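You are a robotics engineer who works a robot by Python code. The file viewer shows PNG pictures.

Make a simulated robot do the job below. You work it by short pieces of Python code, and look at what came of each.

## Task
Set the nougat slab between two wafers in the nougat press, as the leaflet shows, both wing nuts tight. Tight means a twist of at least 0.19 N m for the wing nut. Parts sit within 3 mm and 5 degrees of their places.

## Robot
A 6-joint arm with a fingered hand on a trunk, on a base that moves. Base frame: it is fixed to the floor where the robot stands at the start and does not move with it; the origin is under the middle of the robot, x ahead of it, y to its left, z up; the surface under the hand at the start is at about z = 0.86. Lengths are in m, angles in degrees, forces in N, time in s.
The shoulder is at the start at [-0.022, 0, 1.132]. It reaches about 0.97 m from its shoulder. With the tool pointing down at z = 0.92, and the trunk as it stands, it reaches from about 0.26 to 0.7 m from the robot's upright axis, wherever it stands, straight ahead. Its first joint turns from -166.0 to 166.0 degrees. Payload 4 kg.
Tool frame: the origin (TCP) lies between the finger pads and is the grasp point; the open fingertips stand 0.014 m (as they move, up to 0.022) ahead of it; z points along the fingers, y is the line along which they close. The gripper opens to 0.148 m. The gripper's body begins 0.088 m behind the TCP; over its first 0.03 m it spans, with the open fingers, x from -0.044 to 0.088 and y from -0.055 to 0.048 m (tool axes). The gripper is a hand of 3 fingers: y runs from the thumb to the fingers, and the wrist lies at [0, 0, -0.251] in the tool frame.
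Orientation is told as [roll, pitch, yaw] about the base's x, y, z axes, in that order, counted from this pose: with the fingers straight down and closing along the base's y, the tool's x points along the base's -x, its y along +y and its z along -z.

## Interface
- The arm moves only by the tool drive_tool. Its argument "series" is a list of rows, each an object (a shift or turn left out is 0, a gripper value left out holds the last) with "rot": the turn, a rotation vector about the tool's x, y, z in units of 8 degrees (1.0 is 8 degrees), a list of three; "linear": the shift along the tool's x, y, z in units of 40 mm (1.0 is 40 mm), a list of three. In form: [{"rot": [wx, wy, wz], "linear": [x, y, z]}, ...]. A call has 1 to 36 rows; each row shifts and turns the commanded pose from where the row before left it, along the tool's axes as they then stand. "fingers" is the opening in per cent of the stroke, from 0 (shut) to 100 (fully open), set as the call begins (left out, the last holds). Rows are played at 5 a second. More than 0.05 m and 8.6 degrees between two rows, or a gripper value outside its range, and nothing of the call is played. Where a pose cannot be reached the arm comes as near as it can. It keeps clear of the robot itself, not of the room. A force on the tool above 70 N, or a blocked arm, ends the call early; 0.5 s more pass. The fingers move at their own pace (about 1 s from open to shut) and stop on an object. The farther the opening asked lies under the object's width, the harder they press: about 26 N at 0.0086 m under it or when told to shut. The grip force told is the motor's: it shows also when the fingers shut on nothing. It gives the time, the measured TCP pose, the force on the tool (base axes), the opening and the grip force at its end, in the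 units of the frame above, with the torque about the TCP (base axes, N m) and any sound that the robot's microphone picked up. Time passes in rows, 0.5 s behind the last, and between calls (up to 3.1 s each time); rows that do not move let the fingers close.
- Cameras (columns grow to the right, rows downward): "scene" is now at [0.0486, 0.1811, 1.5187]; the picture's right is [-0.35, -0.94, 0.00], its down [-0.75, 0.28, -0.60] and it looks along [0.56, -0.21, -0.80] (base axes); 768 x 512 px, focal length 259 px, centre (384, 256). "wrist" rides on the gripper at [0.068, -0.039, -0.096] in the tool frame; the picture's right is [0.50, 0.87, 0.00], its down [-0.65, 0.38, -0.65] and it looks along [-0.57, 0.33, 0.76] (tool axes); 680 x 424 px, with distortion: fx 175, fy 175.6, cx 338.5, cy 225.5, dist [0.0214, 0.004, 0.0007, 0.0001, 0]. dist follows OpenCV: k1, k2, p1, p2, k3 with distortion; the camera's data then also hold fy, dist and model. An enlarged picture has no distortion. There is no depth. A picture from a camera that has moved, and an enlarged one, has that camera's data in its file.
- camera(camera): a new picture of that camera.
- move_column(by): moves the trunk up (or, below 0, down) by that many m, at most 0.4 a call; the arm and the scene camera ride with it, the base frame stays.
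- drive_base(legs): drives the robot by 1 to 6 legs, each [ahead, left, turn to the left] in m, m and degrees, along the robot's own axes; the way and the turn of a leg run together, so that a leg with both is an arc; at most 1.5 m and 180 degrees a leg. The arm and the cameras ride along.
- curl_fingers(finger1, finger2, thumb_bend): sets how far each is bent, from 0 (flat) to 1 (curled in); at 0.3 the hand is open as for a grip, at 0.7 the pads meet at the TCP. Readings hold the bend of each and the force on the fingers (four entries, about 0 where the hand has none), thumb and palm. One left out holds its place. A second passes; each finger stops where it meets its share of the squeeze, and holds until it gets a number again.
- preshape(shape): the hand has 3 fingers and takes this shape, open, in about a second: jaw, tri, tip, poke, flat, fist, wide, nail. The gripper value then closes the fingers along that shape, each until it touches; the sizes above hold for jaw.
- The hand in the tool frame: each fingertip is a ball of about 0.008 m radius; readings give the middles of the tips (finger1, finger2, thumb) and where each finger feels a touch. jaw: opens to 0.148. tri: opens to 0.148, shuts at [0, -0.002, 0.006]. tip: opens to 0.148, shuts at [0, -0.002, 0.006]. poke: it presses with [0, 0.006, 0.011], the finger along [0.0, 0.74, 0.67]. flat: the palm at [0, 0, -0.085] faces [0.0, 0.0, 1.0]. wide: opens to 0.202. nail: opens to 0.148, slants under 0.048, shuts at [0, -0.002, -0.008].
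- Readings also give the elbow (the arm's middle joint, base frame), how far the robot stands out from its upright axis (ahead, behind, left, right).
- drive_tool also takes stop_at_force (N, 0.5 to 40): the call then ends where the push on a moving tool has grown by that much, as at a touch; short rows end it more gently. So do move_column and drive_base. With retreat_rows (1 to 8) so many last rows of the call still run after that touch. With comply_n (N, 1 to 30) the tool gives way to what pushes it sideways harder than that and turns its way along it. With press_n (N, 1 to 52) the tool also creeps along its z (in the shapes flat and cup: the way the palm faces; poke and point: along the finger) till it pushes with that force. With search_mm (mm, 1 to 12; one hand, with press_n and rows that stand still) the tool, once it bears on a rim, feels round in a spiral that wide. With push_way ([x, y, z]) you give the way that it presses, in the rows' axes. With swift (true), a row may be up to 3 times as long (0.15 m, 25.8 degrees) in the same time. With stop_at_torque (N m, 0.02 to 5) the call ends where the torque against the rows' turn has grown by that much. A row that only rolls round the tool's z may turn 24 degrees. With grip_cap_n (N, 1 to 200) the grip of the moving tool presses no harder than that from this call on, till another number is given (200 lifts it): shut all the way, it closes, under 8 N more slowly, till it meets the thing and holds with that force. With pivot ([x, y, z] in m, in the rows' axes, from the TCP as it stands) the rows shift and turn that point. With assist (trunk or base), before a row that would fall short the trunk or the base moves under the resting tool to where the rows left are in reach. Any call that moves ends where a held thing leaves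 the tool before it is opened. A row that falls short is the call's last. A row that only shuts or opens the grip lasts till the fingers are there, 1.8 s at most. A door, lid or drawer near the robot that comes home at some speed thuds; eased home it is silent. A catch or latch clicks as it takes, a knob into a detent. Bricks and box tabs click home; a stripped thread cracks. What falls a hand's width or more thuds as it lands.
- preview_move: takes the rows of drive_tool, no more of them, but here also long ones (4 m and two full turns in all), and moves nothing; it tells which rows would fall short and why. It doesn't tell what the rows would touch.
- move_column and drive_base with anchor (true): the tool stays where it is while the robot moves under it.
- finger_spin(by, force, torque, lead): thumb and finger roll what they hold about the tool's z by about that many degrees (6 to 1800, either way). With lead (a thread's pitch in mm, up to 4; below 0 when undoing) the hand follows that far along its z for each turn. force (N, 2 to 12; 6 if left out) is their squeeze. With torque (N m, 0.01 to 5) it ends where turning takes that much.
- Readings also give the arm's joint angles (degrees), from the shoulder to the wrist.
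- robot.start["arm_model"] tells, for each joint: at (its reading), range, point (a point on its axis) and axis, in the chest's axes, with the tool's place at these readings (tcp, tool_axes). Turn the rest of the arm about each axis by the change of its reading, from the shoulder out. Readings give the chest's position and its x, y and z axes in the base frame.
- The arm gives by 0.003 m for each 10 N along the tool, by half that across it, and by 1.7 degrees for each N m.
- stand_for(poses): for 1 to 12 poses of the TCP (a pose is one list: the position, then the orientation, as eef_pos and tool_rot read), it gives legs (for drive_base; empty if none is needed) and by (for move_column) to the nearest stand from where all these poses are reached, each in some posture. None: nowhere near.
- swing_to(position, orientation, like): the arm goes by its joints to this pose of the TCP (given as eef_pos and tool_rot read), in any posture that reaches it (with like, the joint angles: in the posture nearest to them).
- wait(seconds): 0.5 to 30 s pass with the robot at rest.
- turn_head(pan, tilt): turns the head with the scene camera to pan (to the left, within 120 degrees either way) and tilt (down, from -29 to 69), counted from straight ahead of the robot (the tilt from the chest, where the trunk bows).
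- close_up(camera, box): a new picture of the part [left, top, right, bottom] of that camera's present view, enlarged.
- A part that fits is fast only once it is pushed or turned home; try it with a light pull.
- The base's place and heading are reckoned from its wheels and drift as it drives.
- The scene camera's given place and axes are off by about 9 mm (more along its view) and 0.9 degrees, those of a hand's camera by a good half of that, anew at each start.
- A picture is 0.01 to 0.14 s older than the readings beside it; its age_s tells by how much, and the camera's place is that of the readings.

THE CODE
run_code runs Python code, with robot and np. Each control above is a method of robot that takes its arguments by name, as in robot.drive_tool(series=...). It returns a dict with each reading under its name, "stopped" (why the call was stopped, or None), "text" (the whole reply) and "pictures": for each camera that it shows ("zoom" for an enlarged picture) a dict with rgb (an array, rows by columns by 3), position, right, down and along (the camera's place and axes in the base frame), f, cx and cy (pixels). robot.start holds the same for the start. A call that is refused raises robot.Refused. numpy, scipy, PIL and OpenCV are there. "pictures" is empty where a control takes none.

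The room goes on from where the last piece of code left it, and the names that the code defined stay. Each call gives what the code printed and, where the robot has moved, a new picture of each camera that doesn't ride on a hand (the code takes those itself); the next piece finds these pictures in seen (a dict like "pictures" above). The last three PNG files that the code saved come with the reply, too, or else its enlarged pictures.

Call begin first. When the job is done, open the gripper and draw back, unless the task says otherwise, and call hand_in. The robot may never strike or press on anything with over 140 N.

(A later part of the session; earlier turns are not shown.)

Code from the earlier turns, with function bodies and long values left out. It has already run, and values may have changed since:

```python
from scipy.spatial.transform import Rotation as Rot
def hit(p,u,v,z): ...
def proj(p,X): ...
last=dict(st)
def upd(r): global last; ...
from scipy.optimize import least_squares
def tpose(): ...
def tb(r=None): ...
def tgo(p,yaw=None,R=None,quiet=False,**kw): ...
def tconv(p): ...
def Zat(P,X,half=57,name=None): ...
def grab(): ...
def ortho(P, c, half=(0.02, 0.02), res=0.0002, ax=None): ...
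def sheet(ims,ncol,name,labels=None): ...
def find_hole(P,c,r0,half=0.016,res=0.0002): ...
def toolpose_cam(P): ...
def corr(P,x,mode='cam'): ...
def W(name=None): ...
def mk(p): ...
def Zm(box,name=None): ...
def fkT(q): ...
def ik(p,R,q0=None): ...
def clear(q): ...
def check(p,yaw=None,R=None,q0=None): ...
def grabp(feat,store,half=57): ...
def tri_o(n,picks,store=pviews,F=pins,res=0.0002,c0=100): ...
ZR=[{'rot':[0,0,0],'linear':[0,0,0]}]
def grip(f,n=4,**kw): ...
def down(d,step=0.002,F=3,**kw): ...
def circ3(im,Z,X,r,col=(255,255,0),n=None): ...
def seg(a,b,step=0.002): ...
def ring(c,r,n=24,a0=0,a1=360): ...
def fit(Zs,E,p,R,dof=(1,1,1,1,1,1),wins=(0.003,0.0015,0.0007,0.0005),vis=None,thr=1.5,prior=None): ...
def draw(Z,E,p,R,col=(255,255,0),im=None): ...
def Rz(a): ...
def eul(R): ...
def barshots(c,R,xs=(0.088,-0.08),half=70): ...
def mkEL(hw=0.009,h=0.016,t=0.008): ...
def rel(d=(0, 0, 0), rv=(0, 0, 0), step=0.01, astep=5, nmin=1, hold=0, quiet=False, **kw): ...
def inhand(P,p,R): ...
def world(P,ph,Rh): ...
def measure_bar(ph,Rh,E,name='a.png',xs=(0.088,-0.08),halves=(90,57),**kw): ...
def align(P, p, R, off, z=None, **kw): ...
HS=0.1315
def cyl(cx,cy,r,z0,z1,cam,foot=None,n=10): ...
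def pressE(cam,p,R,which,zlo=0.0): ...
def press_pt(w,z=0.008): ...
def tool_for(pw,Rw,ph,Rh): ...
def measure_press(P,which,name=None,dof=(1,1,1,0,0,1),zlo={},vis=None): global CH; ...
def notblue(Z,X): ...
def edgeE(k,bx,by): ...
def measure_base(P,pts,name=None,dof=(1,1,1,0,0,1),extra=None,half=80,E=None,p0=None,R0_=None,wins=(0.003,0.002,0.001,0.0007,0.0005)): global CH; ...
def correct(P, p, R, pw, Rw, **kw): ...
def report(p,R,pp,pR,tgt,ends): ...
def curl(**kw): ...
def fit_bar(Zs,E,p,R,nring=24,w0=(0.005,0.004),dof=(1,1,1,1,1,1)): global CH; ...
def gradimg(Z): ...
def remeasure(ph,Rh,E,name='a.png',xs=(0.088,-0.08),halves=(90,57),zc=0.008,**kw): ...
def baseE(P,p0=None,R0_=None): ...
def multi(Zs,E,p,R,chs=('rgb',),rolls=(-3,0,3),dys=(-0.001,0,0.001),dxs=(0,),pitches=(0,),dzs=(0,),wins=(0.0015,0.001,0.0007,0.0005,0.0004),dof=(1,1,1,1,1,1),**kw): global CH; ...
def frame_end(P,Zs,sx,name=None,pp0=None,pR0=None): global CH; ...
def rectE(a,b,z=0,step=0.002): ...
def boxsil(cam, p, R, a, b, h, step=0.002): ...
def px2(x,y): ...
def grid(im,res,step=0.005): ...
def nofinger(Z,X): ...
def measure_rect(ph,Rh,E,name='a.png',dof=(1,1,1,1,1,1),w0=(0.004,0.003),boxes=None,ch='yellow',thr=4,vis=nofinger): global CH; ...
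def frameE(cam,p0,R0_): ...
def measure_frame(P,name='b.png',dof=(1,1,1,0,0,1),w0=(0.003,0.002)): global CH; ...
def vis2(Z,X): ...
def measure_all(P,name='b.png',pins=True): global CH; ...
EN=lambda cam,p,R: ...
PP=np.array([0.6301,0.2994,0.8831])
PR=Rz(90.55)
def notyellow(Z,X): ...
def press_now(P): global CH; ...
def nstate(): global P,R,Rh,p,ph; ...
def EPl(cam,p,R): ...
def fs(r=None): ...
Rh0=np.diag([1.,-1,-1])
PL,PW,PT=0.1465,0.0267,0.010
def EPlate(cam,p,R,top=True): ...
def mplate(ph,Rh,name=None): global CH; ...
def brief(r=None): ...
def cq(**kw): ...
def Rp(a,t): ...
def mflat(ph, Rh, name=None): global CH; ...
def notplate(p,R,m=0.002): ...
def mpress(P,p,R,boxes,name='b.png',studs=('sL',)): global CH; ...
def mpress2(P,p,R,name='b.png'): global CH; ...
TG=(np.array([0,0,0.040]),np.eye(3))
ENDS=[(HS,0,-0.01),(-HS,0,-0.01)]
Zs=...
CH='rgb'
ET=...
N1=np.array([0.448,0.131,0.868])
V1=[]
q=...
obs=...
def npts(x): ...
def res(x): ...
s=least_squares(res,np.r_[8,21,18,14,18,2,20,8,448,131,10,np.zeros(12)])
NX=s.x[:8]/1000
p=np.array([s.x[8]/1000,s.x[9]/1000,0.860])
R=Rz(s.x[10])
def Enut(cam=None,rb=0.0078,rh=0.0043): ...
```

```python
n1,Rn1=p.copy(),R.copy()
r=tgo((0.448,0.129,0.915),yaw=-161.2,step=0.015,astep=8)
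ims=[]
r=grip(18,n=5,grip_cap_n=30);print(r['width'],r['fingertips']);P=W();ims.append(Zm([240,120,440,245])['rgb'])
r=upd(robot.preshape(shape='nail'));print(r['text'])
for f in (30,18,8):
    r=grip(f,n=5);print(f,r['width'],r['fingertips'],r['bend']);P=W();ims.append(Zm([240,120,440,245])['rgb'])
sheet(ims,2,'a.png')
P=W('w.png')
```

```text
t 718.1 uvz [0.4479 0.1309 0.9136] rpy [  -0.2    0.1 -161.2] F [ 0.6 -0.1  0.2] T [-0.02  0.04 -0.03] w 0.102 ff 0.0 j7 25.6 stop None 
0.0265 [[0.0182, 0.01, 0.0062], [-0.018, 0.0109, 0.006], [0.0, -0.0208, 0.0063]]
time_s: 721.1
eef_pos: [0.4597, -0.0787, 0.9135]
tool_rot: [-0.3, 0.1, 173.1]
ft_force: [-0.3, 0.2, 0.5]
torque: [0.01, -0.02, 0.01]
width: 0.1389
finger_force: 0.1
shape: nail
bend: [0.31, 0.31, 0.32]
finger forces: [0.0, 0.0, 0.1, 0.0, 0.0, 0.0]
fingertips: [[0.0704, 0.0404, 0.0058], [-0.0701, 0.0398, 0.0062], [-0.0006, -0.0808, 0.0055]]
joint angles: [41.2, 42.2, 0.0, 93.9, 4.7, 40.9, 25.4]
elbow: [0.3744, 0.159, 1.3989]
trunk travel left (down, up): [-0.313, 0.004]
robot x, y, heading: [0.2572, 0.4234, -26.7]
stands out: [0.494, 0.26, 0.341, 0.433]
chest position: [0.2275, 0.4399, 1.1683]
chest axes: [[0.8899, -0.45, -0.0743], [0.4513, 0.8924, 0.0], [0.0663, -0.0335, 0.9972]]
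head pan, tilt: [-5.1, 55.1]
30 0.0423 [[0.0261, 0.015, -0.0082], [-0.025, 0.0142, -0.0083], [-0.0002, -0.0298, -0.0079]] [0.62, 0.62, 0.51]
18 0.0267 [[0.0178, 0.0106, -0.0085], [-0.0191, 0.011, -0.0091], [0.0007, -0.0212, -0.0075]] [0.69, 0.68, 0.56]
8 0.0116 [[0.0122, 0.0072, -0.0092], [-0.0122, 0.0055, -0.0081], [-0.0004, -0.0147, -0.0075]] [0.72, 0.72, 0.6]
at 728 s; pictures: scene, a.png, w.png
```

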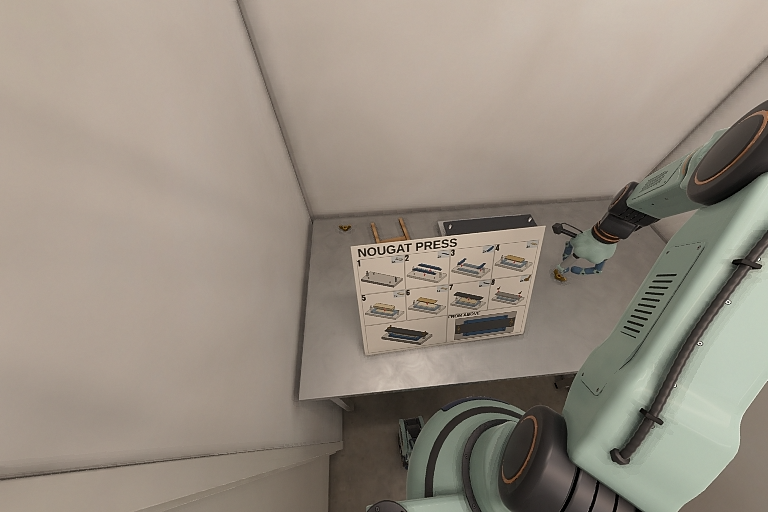

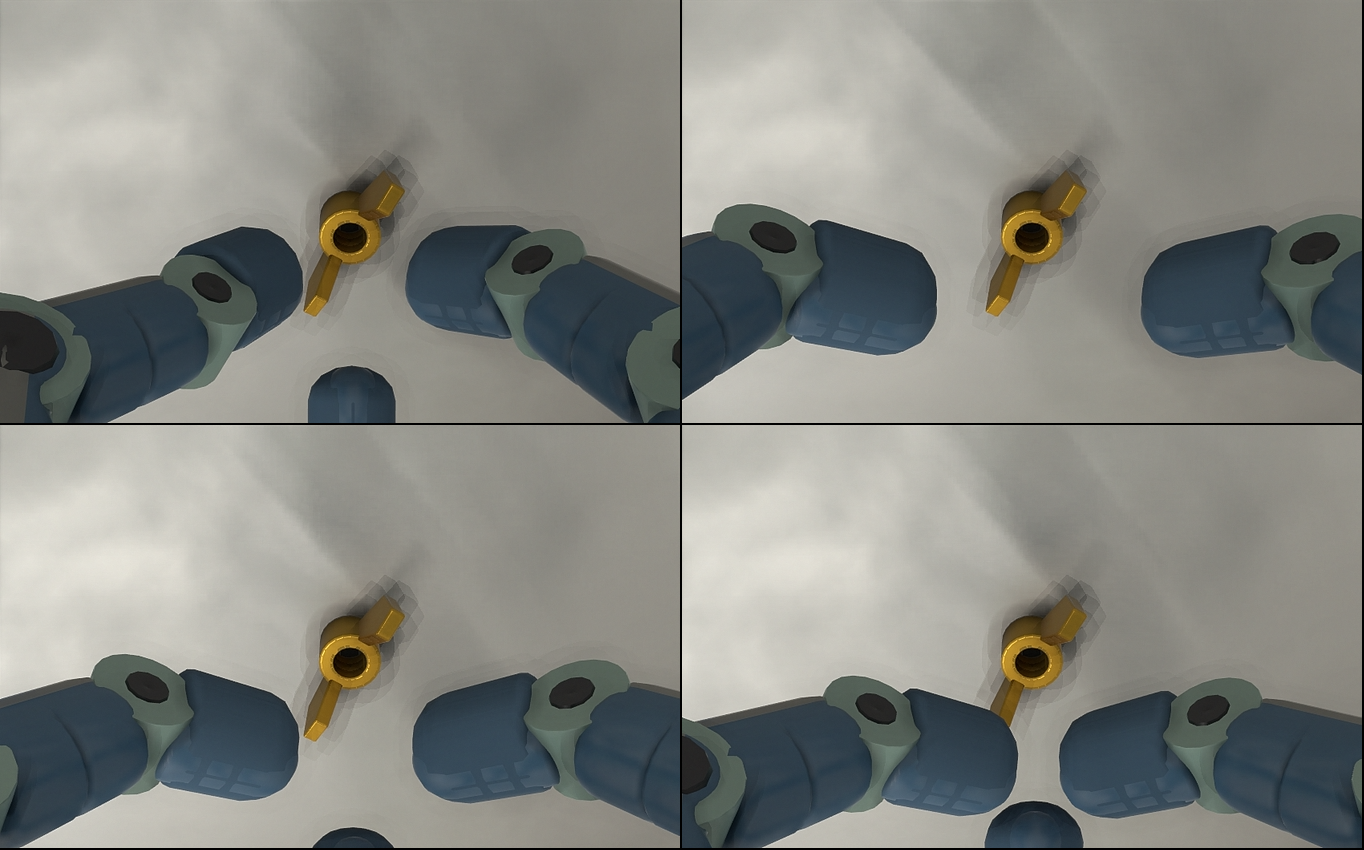

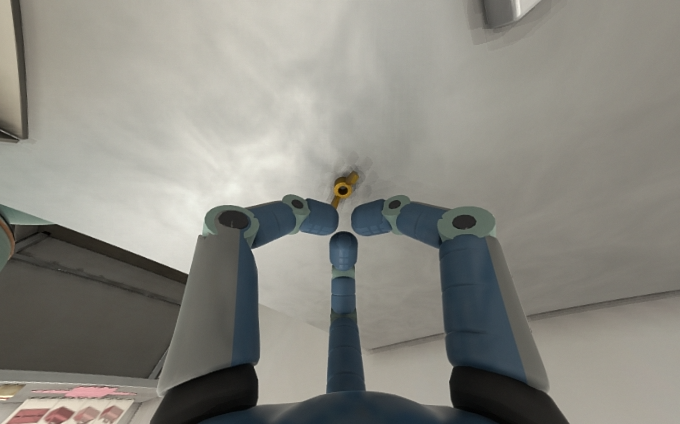

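```python
def gold(Z,X):
    return np.ones(len(X),bool)
def EnutV(cam,p,R,rb=0.0078,rh=0.0043):
    X=npts(NX);c=R.T@(cam-p);a=np.degrees(np.arctan2(c[1],c[0]))
    E=[ring((0,0,NX[0]),rb,9,25,155),ring((0,0,NX[0]),rb,9,205,335),ring((0,0,NX[0]),rh,24),ring((0,0,0),rb,14,a-60,a+60)]
    for i,j in [(1,2),(2,3),(3,4),(4,1),(5,6),(6,7),(7,8),(8,5)]: E.append(seg(X[i],X[j],0.0006))
    return np.vstack(E)
def mnut(p,R,dof=(1,1,0,0,0,1),name='a.png',search=(0,),P=None,half=57,wins=(0.0015,0.001,0.0005,0.0003),prior=None):
    global CH
    P=P or W();Z=Zat(P,p+R@[0,0,0.01],half);CH='rgb';best=None
    for dx in search:
        for dy in search:
            p0=p+np.array([dx,dy,0])
            try: p1,R1,q=fit([Z],EnutV(P['position'],p0,R),p0,R,dof=dof,wins=wins,vis=notblue,thr=5,prior=prior)
            except Exception: continue
            if best is None or q[0]*q[2]>best[0]: best=(q[0]*q[2],p1,R1,q)
    _,p,R,q=best;nh,Rnh=inhand(P,p,R)
    print('nut',p,eul(R),q,'hand',(nh*1000).round(2),eul(Rnh@Rh0))
    if name: sheet([draw(Z,EnutV(P['position'],p,R),p,R)],1,name)
    return P,Z,p,R,nh,Rnh
r=grip(30,n=5)
P,Z,p,R,nh,Rnh=mnut(n1,Rn1,search=(0,-0.0012,0.0012),name=None)
r=align(P,p,R,(0,-0.001),z=0.872,step=0.008);fs()
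r=rel((0,0,-0.016),step=0.0012,stop_at_force=2.0);fs()
P,Z,p,R,nh,Rnh=mnut(p,R,search=(0,-0.0012,0.0012))
P=W('w.png')
```

```text
nut [0.448  0.1277 0.86  ] [ 0.    0.   18.42] (114, 0.11, 0.97) hand [-1.24  0.14 55.31] [-0.09 -0.07  0.6 ]
t 731.0 uvz [0.4474 0.1281 0.8702] rpy [   0.1    0.  -161.4] F [-0.   0.3  0.1] T [ 0.01 -0.    0.  ] w 0.0464 ff 0.1 j7 26.1 stop None 
F [0.1, 0.3, 0.1] fing [0.1, 0.0, 0.0, 0.1, 0.0, 0.0] None [[0.026, 0.0146, -0.008], [-0.0261, 0.0149, -0.0078], [0.0003, -0.0301, -0.0079]]
t 734.0 uvz [0.4469 0.1274 0.8597] rpy [   0.1    0.  -161.4] F [0.  0.1 0.2] T [-0.02  0.    0.02] w 0.039 ff 6.7 j7 26.0 stop stopped in row 12: the force on the tool changed by as much as was asked; the commanded pose now lies on the row's line, as far along as the tool got 
F [0.1, 0.1, 0.2] fing [0.1, 0.0, 0.0, 0.1, 0.0, 0.1] None [[0.0192, 0.0114, -0.0097], [-0.0204, 0.0119, -0.0097], [-0.0003, -0.0267, -0.0089]]
nut [0.4472 0.1293 0.86  ] [ 0.    0.   19.03] (99, 0.089, 0.94) hand [ 0.65 -2.51 -0.55] [ 0.18  0.15 -0.41]
at 734 s; pictures: scene, a.png, w.png
```

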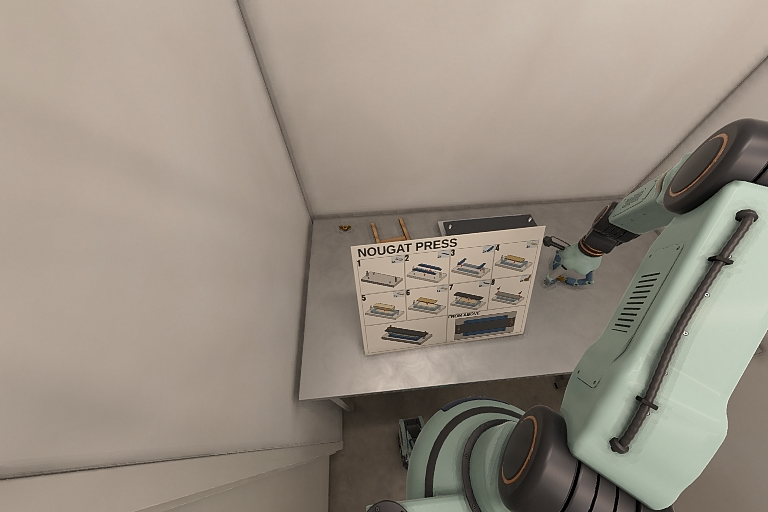

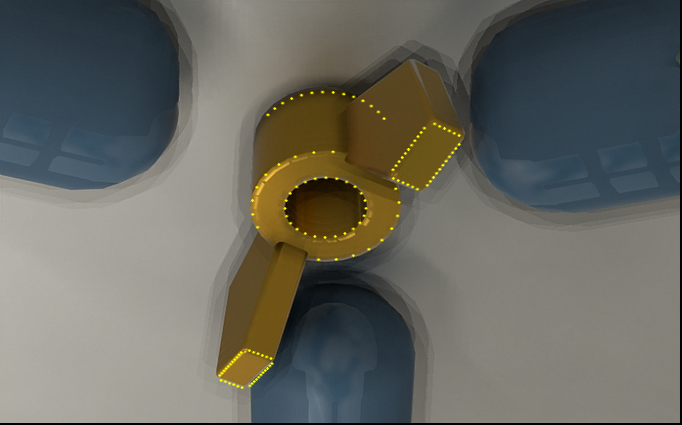

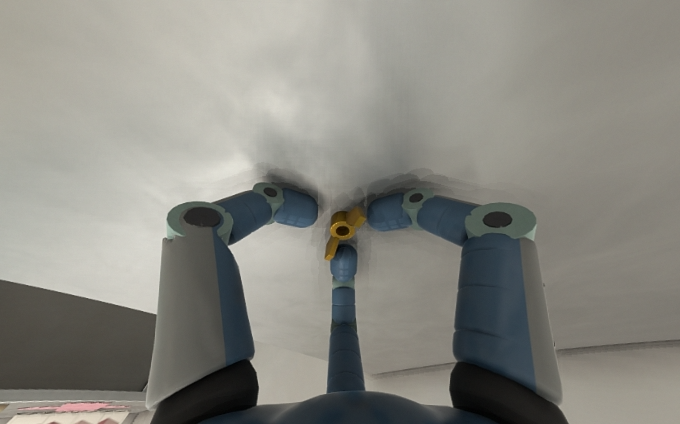

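```python
r=rel((0,0,0.0004),step=0.001,hold=1);fs()
r=grip(20,n=4,grip_cap_n=8);fs();print(r['finger_force'])
r=grip(0,n=8,grip_cap_n=6);fs();print(r['finger_force'],r['width'])
r=grip(0,n=5);fs();print(r['finger_force'],r['width'])
P,Z,p,R,nh,Rnh=mnut(p,R,search=(0,-0.0012,0.0012))
P=W('w.png')
```

```text
t 734.9 uvz [0.4469 0.1273 0.8599] rpy [   0.1    0.  -161.4] F [-0.2  0.4 -0.5] T [ 0.03 -0.01  0.02] w 0.0466 ff 0.1 j7 26.0 stop None 
F [0.0, 0.5, -0.5] fing [0.0, 0.1, 0.0, 0.0, 0.1, 0.0] None [[0.0266, 0.0153, -0.0094], [-0.0259, 0.0148, -0.0091], [-0.0002, -0.0302, -0.008]]
F [0.0, -0.7, -0.2] fing [0.1, 0.1, 0.1, 0.0, 0.2, 0.0] None [[0.0189, 0.0111, -0.0092], [-0.0183, 0.0118, -0.009], [-0.0005, -0.0235, -0.008]]
0.0
F [0.1, 0.2, 0.2] fing [2.9, 3.6, 0.1, 0.0, 6.1, 0.0] [[0.0088, 0.0017, -0.0091], [-0.0088, 0.0023, -0.0092], [0.0007, -0.0104, -0.0072]] [[0.0123, 0.007, -0.0095], [-0.0121, 0.0068, -0.0086], [-0.0001, -0.0153, -0.0078]]
5.6 0.0135
F [0.2, -0.6, 1.0] fing [3.3, 4.4, 0.1, 0.0, 6.7, 0.0] [[0.009, 0.0017, -0.0096], [-0.0096, 0.0019, -0.0086], [0.0, -0.0103, -0.0084]] [[0.0123, 0.007, -0.0095], [-0.0114, 0.0073, -0.0098], [-0.0001, -0.0153, -0.0078]]
5.8 0.0134
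nut [0.4459 0.128  0.86  ] [ 0.    0.   19.36] (71, 0.093, 0.89) hand [-1.   -1.79 -0.35] [ 0.18  0.15 -0.73]
at 740 s; pictures: scene, a.png, w.png
```

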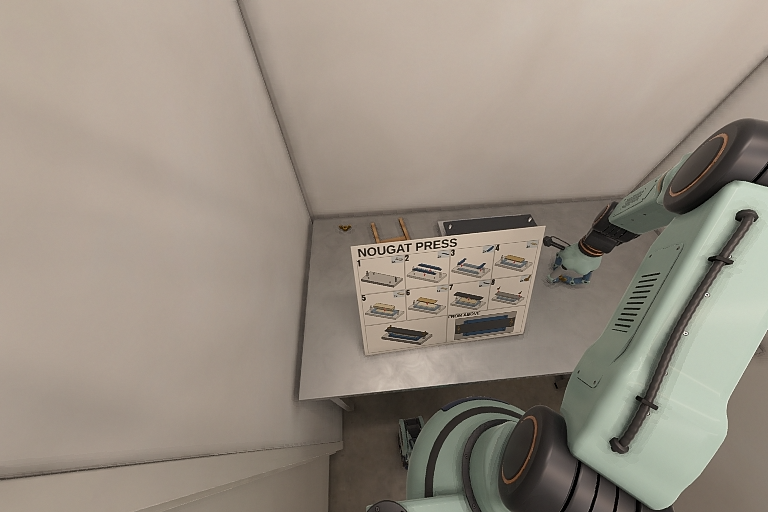

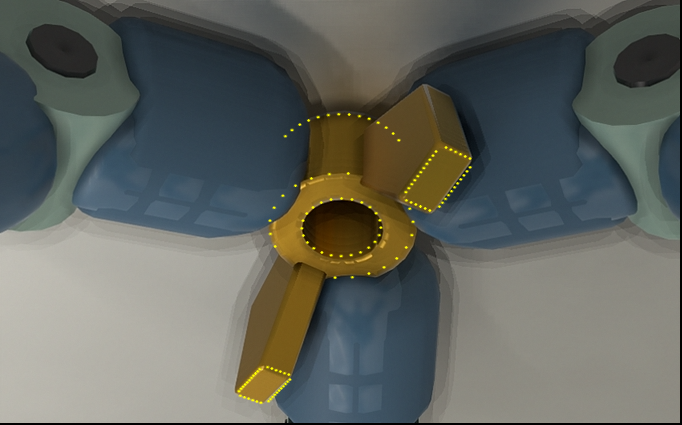

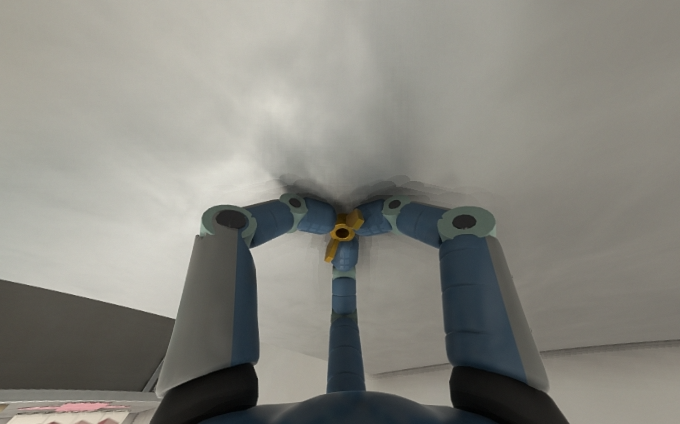

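```python
def mheld(nh,Rnh,name='a.png',search=(0,)):
    P=W();p,R=world(P,nh,Rnh);p0=p.copy();al=(p-P['position']);al/=np.linalg.norm(al)
    return mnut(p,R,dof=(1,1,1,1,1,1),P=P,name=name,search=search,wins=(0.001,0.0005,0.0003),prior=lambda pp,RR:np.array([(pp-p0)@al*1000*0.15]))
r=rel((0,0,0.005),step=0.002,hold=2);fs()
P,Z,p,R,nh,Rnh=mheld(nh,Rnh,None)
for d in [(0.02,0,0.002),(-0.02,0,-0.002),(0.0,0.02,0.002),(0.0,-0.02,-0.002)]: r=rel(d,step=0.01,quiet=True)
r=upd(robot.wait(seconds=8));fs()
P,Z,p,R,nh,Rnh=mheld(nh,Rnh)
```

```text
t 740.8 uvz [0.4468 0.127  0.8655] rpy [   0.2    0.  -161.4] F [ 0.1 -0.4 -0.5] T [-0.   -0.02 -0.03] w 0.0127 ff 5.7 j7 26.0 stop None 
F [-0.1, -0.4, -0.5] fing [3.3, 4.8, 0.1, 0.0, 6.8, 0.1] [[0.0091, 0.0019, -0.0085], [-0.0085, 0.0019, -0.0084], [0.0009, -0.0103, -0.0076]] [[0.0121, 0.0068, -0.0076], [-0.0125, 0.0061, -0.0089], [-0.0001, -0.0153, -0.0078]]
nut [0.4464 0.1301 0.8677] [-1.3   0.06 18.12] (66, 0.035, 0.91) hand [ 0.29 -2.45 -2.02] [-1.16  0.06  0.49]
F [0.3, 1.0, 0.5] fing [3.7, 5.0, 0.0, 0.1, 7.9, 0.0] [[0.0101, 0.0004, -0.0078], [-0.0096, 0.0015, -0.0096], [0.0002, -0.0094, -0.0077]] [[0.0119, 0.0061, -0.0076], [-0.0125, 0.0061, -0.0089], [-0.0001, -0.0153, -0.0078]]
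nut [0.4483 0.1282 0.8695] [-0.75 -2.75 20.34] (71, 0.041, 0.97) hand [ 1.22 -2.75 -2.51] [-0.52  2.94 -1.8 ]
at 753 s; pictures: scene, a.png
```

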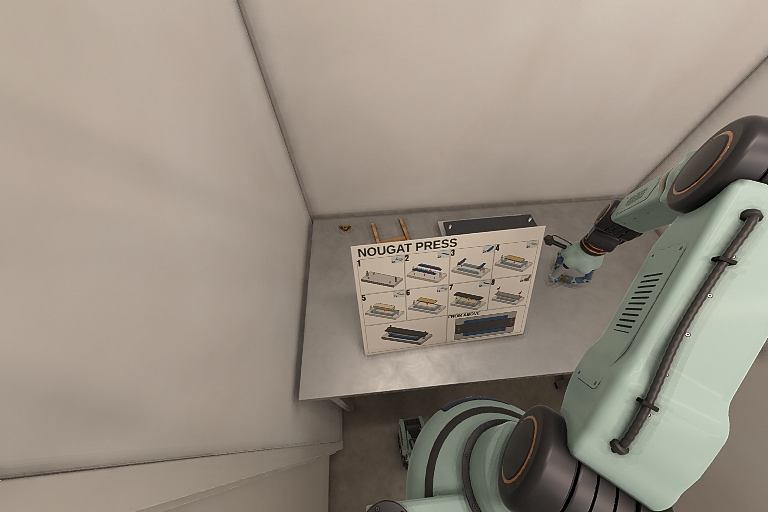

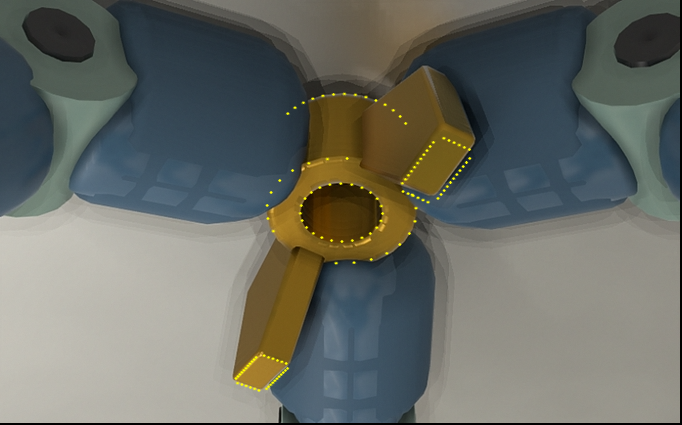

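```python
def mheld(nh,Rnh,name='a.png',x0=0.0002):
    global CH
    P=W();best=None;CH='rgb'
    p,R=world(P,nh,Rnh);Z=Zat(P,p+R@[0,0,0.01],57)
    pri=lambda pp,RR:np.array([(inhand(P,pp,RR)[0][0]-x0)*1000*0.5])
    for rv in [(0,0,0),(0,0,2),(0,0,-2),(0,3,0),(0,-3,0),(3,0,0),(-3,0,0)]:
        dR=Rot.from_rotvec(np.radians(rv)).as_matrix();R0=R@dR;p0=p+R@[0,0,0.01]-R0@[0,0,0.01]
        try: p1,R1,q=fit([Z],EnutV(P['position'],p0,R0),p0,R0,wins=(0.001,0.0005,0.0003),vis=notblue,thr=5,prior=pri)
        except Exception: continue
        sc=q[0]*q[2]-100*q[1]
        if best is None or sc>best[0]: best=(sc,p1,R1,q)
    _,p,R,q=best;nh,Rnh=inhand(P,p,R)
    print('nut',p,eul(R),q,'hand',(nh*1000).round(2),eul(Rnh@Rh0))
    if name: sheet([draw(Z,EnutV(P['position'],p,R),p,R)],1,name)
    return P,Z,p,R,nh,Rnh
nh=np.array([0.0002,-0.0024,-0.002]);Rnh=Rh0.copy()
P,Z,p,R,nh,Rnh=mheld(nh,Rnh,None)
SR=PP+PR@[-HS,0,0.05];SL=PP+PR@[HS,0,0.05];print(SR,SL)
r=tgo((0.46,0.125,0.90),yaw=-161,step=0.008)
r=tgo((0.53,0.12,0.90),yaw=-100,step=0.01,astep=6)
r=tgo((0.53,0.12,0.90),yaw=25,step=0.01,astep=8);fs()
P,Z,p,R,nh,Rnh=mheld(nh,Rnh,None)
r=tgo((0.54,0.125,0.95),yaw=25,step=0.01)
r=tgo((SR[0],SR[1],0.95),yaw=25,step=0.01);fs()
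P,Z,p,R,nh,Rnh=mheld(nh,Rnh)
P=W('w.png')
```

```text
nut [0.4484 0.1283 0.8697] [-0.71 -3.35 20.58] (72, 0.047, 0.97) hand [ 1.4  -2.83 -2.66] [-0.48  3.54 -2.05]
[0.6314 0.1679 0.9331] [0.6288 0.4309 0.9331]
t 754.4 uvz [0.4607 0.1246 0.901 ] rpy [   0.2    0.  -161.4] F [-0.2  0.  -0.7] T [-0.02 -0.02 -0.02] w 0.0129 ff 6.5 j7 27.1 stop None 
t 757.0 uvz [0.5283 0.1205 0.8974] rpy [  -0.5    0.1 -100. ] F [-0.4  0.4 -0.3] T [0.01 0.02 0.  ] w 0.0129 ff 6.2 j7 -29.4 stop None 
t 760.6 uvz [0.5309 0.1213 0.9017] rpy [ 0.2 -0.2 25. ] F [-0.8 -0.  -0.7] T [-0.01  0.   -0.04] w 0.0129 ff 5.6 j7 -154.9 stop None 
F [-0.7, 0.3, -0.7] fing [3.9, 5.2, 0.0, 0.1, 7.9, 0.0] [[0.0099, 0.0001, -0.0084], [-0.0096, 0.001, -0.0086], [-0.0007, -0.0108, -0.0083]] [[0.0119, 0.0061, -0.0076], [-0.0125, 0.0061, -0.0089], [-0.0001, -0.0153, -0.0078]]
nut [0.5299 0.1181 0.9037] [  -0.79   -1.14 -154.53] (77, 0.066, 1.0) hand [ 0.26 -2.21 -1.47] [-0.51  1.28 -0.3 ]
t 762.1 uvz [0.5401 0.1247 0.95  ] rpy [ 0.2 -0.2 24.9] F [-0.3  0.3 -0.2] T [-0.04  0.    0.01] w 0.0129 ff 6.2 j7 -153.7 stop None 
t 764.7 uvz [0.6311 0.1692 0.9498] rpy [-0.3  0.  24.9] F [ 1.2 -0.5 -0.5] T [-0.   -0.01 -0.01] w 0.0129 ff 5.8 j7 -144.8 stop None 
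F [0.9, -1.0, -0.5] fing [3.8, 4.9, 0.0, 0.0, 8.0, 0.0] [[0.0104, 0.0008, -0.0081], [-0.0097, 0.0006, -0.0094], [-0.0002, -0.0106, -0.0083]] [[0.0119, 0.0061, -0.0076], [-0.0125, 0.0061, -0.0089], [-0.0001, -0.0153, -0.0078]]
nut [0.6309 0.1678 0.9514] [  -0.86   -1.38 -155.02] (76, 0.069, 0.99) hand [ 0.22 -2.08 -1.42] [-1.11  1.25  0.01]
at 765 s; pictures: scene, a.png, w.png
```

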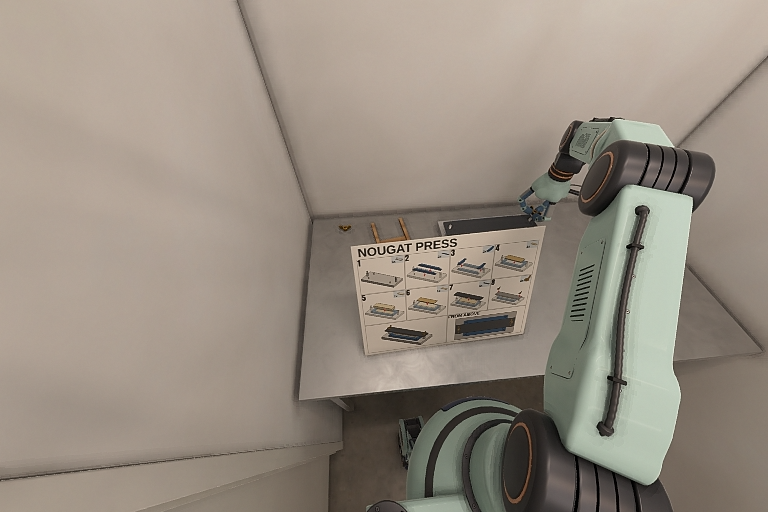

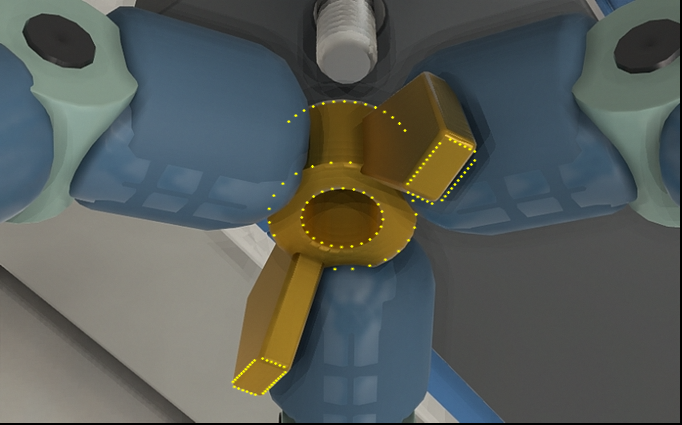

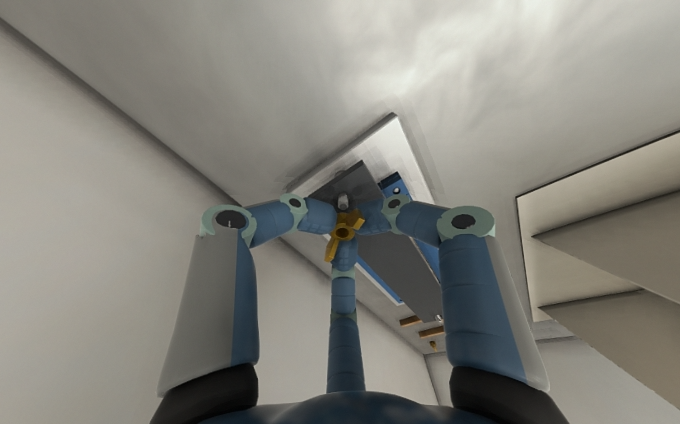

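```python
P=W();p,R=world(P,nh,Rnh)
Z=Zat(P,p+R@[0,0,0.004],62)
from PIL import Image
im=Z['rgb'].astype(float);im=np.clip((im/255)**0.75*330,0,255).astype(np.uint8)
Image.fromarray(im[:,180:520]).resize((1020,1272),Image.BICUBIC).save('a.png')
X=npts(NX)@R.T+p;print(((proj(Z,X)-[180,0])*3).round(0).tolist());print(((proj(Z,SR)-[180,0])*3).round(0))
```

```text
[[486.0, 751.0], [175.0, 1212.0], [258.0, 1243.0], [338.0, 1166.0], [253.0, 1134.0], [653.0, 673.0], [748.0, 717.0], [865.0, 574.0], [769.0, 526.0], [219.0, 983.0], [720.0, 366.0]]
[[478. 334.]]
at 765 s; pictures: a.png
```

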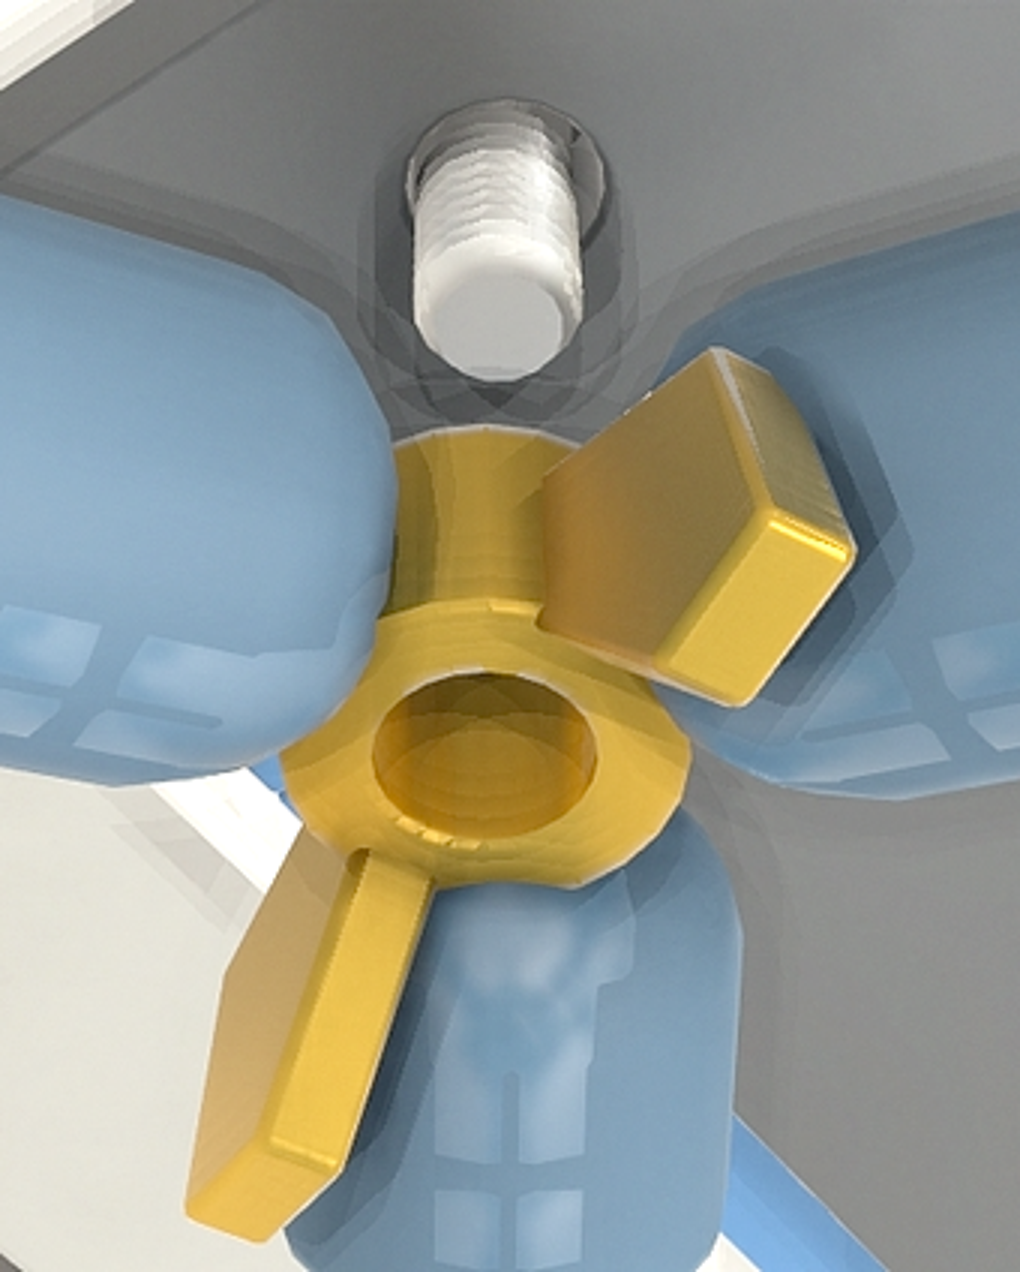

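```python
def pnp(Z,o,p,R,pri=None):
    def un(x): return p+x[:3]/1000,Rot.from_rotvec(x[3:]/100).as_matrix()@R
    def f(x):
        pp,RR=un(x);return (proj(Z,npts(NX)@RR.T+pp)-o).ravel()
    s=least_squares(f,np.zeros(6),loss='soft_l1');print('res',np.abs(s.fun).mean().round(2));return un(s.x)
o=np.array([(485,752),(184,1210),(265,1245),(340,1168),(262,1137),(657,672),(742,708),(857,552),(772,510),(224,975),(714,347)])/3+[180,0]
p,R=pnp(Z,o,p,R);a,b=inhand(P,p,R);print(p,eul(R),(a*1000).round(2),eul(b@Rh0))
st=np.ravel(hit(Z,503/3+180,330/3,SR[2]));print('stud',st,SR,'in tool',(P['cR'].T@(st-P['cp'])*1000).round(2))
print(P['cp'],eul(P['cR']@Rh0))
```

```text
res 1.3
[0.6302 0.1665 0.9524] [  -0.28   -1.61 -153.86] [ 1.43 -2.89 -2.44] [-0.53  1.47 -1.15]
stud [0.6303 0.1684 0.9331] [0.6314 0.1679 0.9331] in tool [ 0.52 -1.16 16.83]
[0.6303 0.1697 0.9499] [   0.25   -0.13 -155.  ]
at 765 s; pictures: none, as the robot has not moved
```

```python
nh=np.array([0.0007,-0.0024,-0.0018]);Rnh=Rot.from_euler('xyz',[-0.6,1.4,-0.8],degrees=True).as_matrix()@Rh0
p,R=world(P,nh,Rnh);a=np.degrees(np.arctan2(R[1,0],R[0,0]))
r=correct(P,p,R,st+[0,0,0.008],Rz(a),step=0.004,hold=1)
P=W();p,R=world(P,nh,Rnh);print(p,eul(R));Z1=Zat(P,p+R@[0,0,0.004],57)
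r=rel((0,0,-0.014),step=0.001,stop_at_force=2.0);fs()
P=W();p,R=world(P,nh,Rnh);print(p,eul(R));Z2=Zat(P,p+R@[0,0,0.004],57)
EST=np.vstack([ring((0,0,0),0.0032),ring((0,0,-0.010),0.0049)])
sheet([draw(Z1,EST,st,np.eye(3)),draw(Z2,EnutV(P['position'],p,R),p,R)],2,'a.png');print(last['text'][-250:])
```

```text
t 765.6 uvz [0.6303 0.1691 0.9415] rpy [-0.7 -1.6 25. ] F [ 0.1 -0.  -0.7] T [ 0.03 -0.04  0.01] w 0.0129 ff 6.0 j7 -145.9 stop None 
[0.6306 0.1668 0.9439] [   0.17    0.31 -154.27]
t 769.3 uvz [0.6316 0.1702 0.9262] rpy [-0.7 -1.6 25. ] F [-0.5 -0.7 -0.2] T [-0.02  0.01 -0.03] w 0.0129 ff 6.3 j7 -145.9 stop stopped in row 15: the force on the tool changed by as much as was asked; the commanded pose now lies on the row's line, as far along as the tool got 
F [-0.8, -0.4, -0.2] fing [4.3, 5.1, 0.0, 0.0, 7.7, 0.1] [[0.0095, 0.0013, -0.0077], [-0.0101, 0.0009, -0.0088], [0.0001, -0.0092, -0.0078]] [[0.012, 0.0068, -0.008], [-0.012, 0.0075, -0.0089], [-0.0001, -0.0153, -0.0078]]
[0.6317 0.1668 0.9287] [   0.05    0.25 -154.23]
899, -0.45, -0.0743], [0.4513, 0.8924, 0.0], [0.0663, -0.0335, 0.9972]]
head pan, tilt: [-5.1, 55.1]
stopped in row 15: the force on the tool changed by as much as was asked; the commanded pose now lies on the row's line, as far along as the tool got
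at 769 s; pictures: scene, a.png
```

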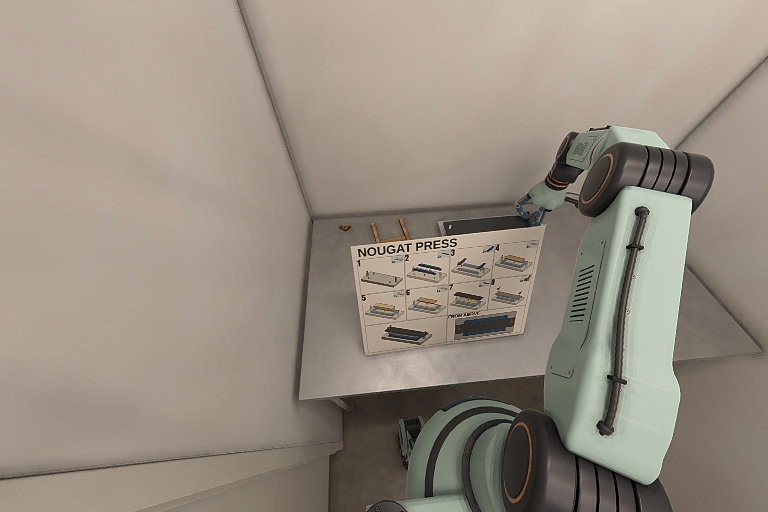

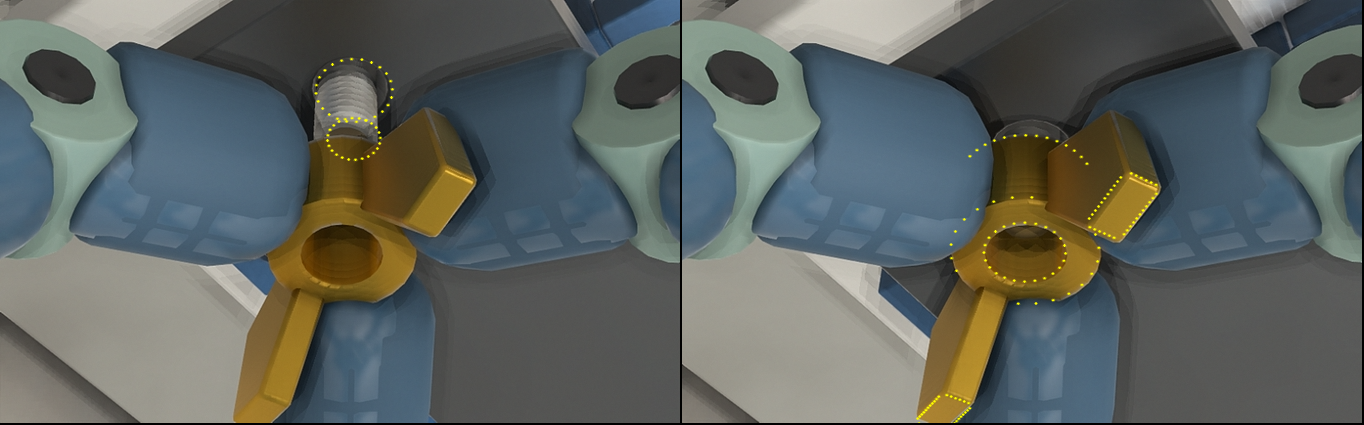

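```python
def turn(deg,piv=(0,0,0),per=8,down=0.0,hold=0,**kw):
    # clockwise from above about the vertical through the tool-frame point piv
    _,R=tpose();ax=R.T@np.array([0,0,-1.]);n=int(np.ceil(abs(deg)/per-1e-9))
    rows=[{'rot':list(ax*deg/n/8),'linear':list(ax*down/n/0.04)}]*n+ZR*hold
    r=upd(robot.drive_tool(series=rows,pivot=list(map(float,piv)),**kw));tb(r);return r
def snd(r=None):
    for l in (r or last)['text'].split('\n'):
        if any(k in l for k in ('sound','click','crack','stopped','mean','press','felt','thud','torque')): print('   |',l)
r=turn(80,nh,press_n=3,stop_at_torque=0.12);fs();snd()
P=W();p,R=world(P,nh,Rnh);print(p,eul(R));Z2=Zat(P,p+R@[0,0,0.004],57)
sheet([draw(Z2,EnutV(P['position'],p,R),p,R),P['rgb']],2,'a.png')
```

```text
t 771.7 uvz [0.6336 0.1677 0.925 ] rpy [ -0.6  -1.5 -54.8] F [-2.2  2.4  2.4] T [-0.03  0.01  0.03] w 0.014 ff 5.6 j7 -64.1 stop None 
F [-0.9, 3.1, 2.4] fing [5.1, 4.6, 0.0, 0.0, 8.4, 0.0] [[0.0097, 0.0023, -0.0075], [-0.0096, 0.0009, -0.0088], [0.0016, -0.0101, -0.0084]] [[0.0134, 0.0057, -0.0092], [-0.0115, 0.0056, -0.0098], [-0.0003, -0.0151, -0.0085]]
   | torque: [-0.02, 0.02, 0.03]
[0.6306 0.167  0.9283] [ -0.     0.08 126.04]
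at 772 s; pictures: scene, a.png
```

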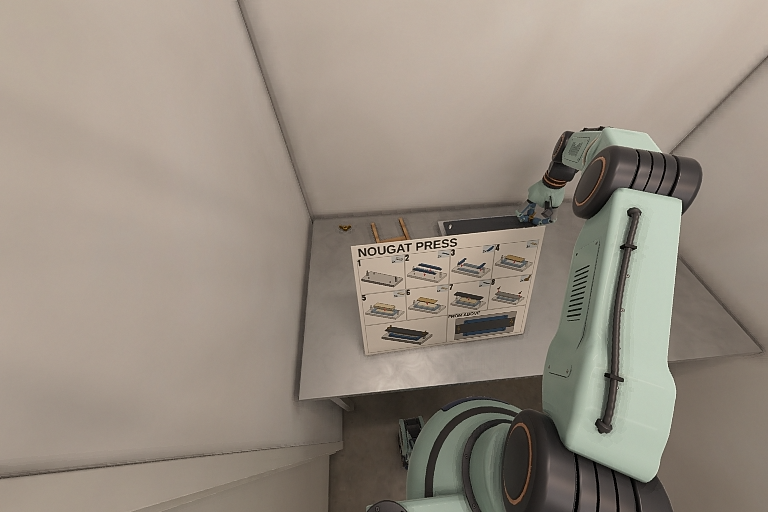

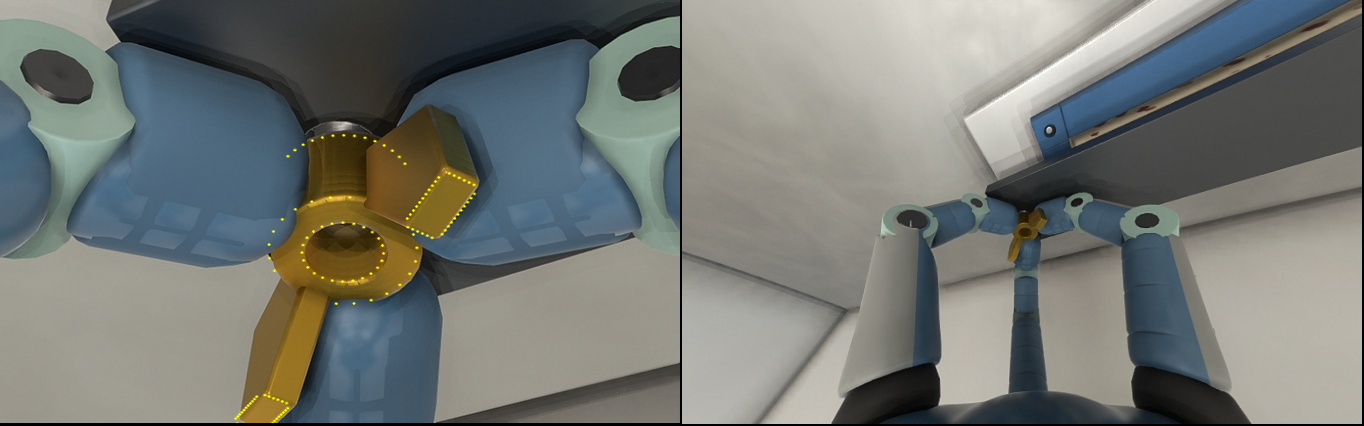

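```python
r=rel((-0.0006,0.0007,0),step=0.001,hold=2);snd()
for k in range(2):
    r=turn(110,nh,down=0.0004,hold=2,stop_at_force=8,stop_at_torque=0.12);fs();snd()
    if r['stopped']: break
P=W();p,R=world(P,nh,Rnh);print(p,eul(R));Z2=Zat(P,p+R@[0,0,0.004],57)
sheet([draw(Z2,EnutV(P['position'],p,R),p,R),P['rgb']],2,'a.png')
```

```text
t 772.3 uvz [0.6345 0.168  0.9252] rpy [ -0.7  -1.5 -54.6] F [-1.   1.3  2.6] T [-0.   -0.02  0.02] w 0.0141 ff 6.1 j7 -64.2 stop None 
   | mean force: [-1.22, 1.82, 1.96]
   | torque: [-0.01, -0.02, 0.02]
t 775.7 uvz [0.6312 0.1654 0.9246] rpy [  -0.7   -2.  -164.8] F [0.9 2.7 2.7] T [-0.    0.01  0.02] w 0.014 ff 5.6 j7 45.4 stop None 
F [2.0, 2.0, 2.7] fing [4.5, 4.4, 0.1, 0.0, 8.9, 0.0] [[0.0093, 0.0013, -0.0083], [-0.0105, 0.0017, -0.0093], [0.0005, -0.0095, -0.0089]] [[0.012, 0.0048, -0.0092], [-0.0114, 0.006, -0.01], [-0.0004, -0.0159, -0.0082]]
   | mean force: [1.61, 1.38, 2.85]
   | torque: [0.0, 0.01, 0.02]
t 779.1 uvz [0.6281 0.1682 0.9251] rpy [-0.8 -1.9 85.4] F [0.1 0.6 0.2] T [-0.   -0.04 -0.01] w 0.0141 ff 5.9 j7 152.7 stop None 
F [0.4, 0.5, 0.2] fing [3.6, 5.1, 0.0, 0.1, 7.5, 0.1] [[0.0094, 0.0014, -0.0095], [-0.0101, 0.0007, -0.0088], [-0.0013, -0.0095, -0.0091]] [[0.012, 0.0048, -0.0092], [-0.0122, 0.0065, -0.0094], [-0.0004, -0.0158, -0.0079]]
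   | mean force: [1.28, 1.33, 0.15]
   | torque: [-0.02, -0.03, -0.01]
[0.6308 0.167  0.927 ] [  0.15   0.46 -93.99]
at 779 s; pictures: scene, a.png
```

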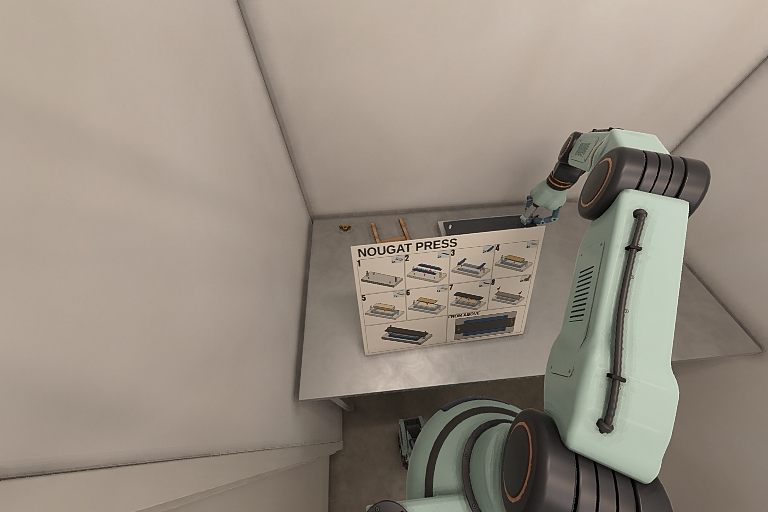

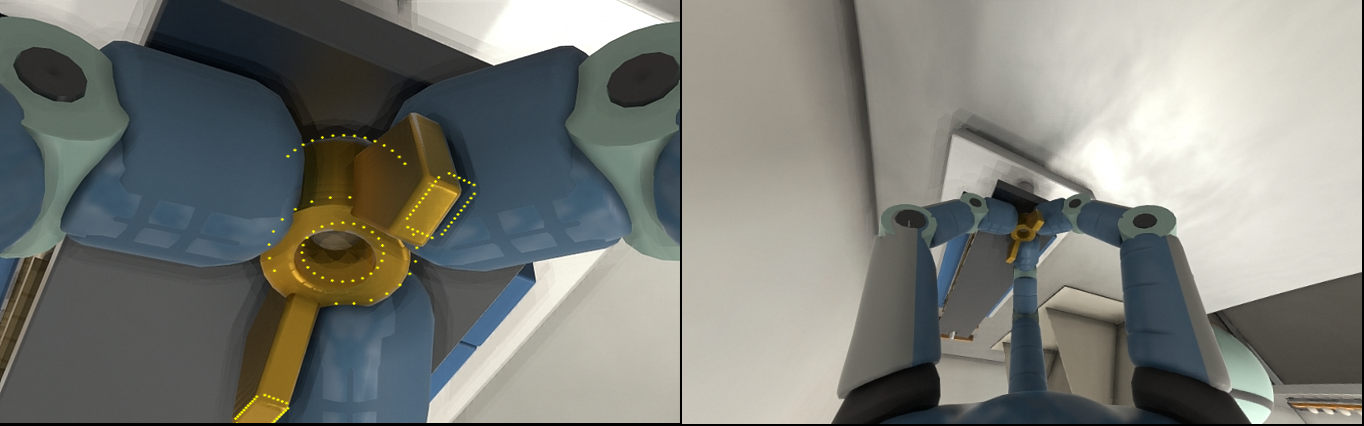

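```python
r=rel((0,0,0.003),step=0.001,hold=2,stop_at_force=3.5);fs();snd()
r=upd(robot.wait(seconds=0.6));fs();snd()
P=W();p,R=world(P,nh,Rnh);print(p,eul(R));Z2=Zat(P,p+R@[0,0,0.004],57)
sheet([draw(Z2,EnutV(P['position'],p,R),p,R),P['rgb']],2,'a.png')
```

```text
t 780.5 uvz [0.6293 0.1667 0.9255] rpy [-0.8 -1.9 85.5] F [ 0.3  0.8 -2.5] T [0.03 0.   0.  ] w 0.0137 ff 6.3 j7 152.6 stop None 
F [0.6, 0.6, -2.5] fing [3.6, 4.6, 0.0, 0.0, 6.6, 0.1] [[0.0092, 0.0005, -0.0086], [-0.0113, 0.0009, -0.0086], [-0.0008, -0.01, -0.0089]] [[0.0123, 0.0056, -0.0077], [-0.0122, 0.0065, -0.0094], [-0.0004, -0.0158, -0.0079]]
   | mean force: [0.3, 0.34, -2.24]
   | torque: [0.03, -0.01, 0.0]
F [-0.1, 0.6, -2.9] fing [3.7, 4.6, 0.0, 0.0, 6.6, 0.0] [[0.0097, 0.0004, -0.0078], [-0.0112, 0.0016, -0.0085], [-0.0005, -0.0108, -0.0088]] [[0.0123, 0.0056, -0.0077], [-0.0122, 0.0065, -0.0094], [-0.0004, -0.0158, -0.0079]]
   | mean force: [-0.05, 0.44, -3.16]
   | torque: [0.0, 0.01, 0.01]
[0.6306 0.1666 0.9279] [  0.26   0.42 -93.74]
at 781 s; pictures: scene, a.png
```

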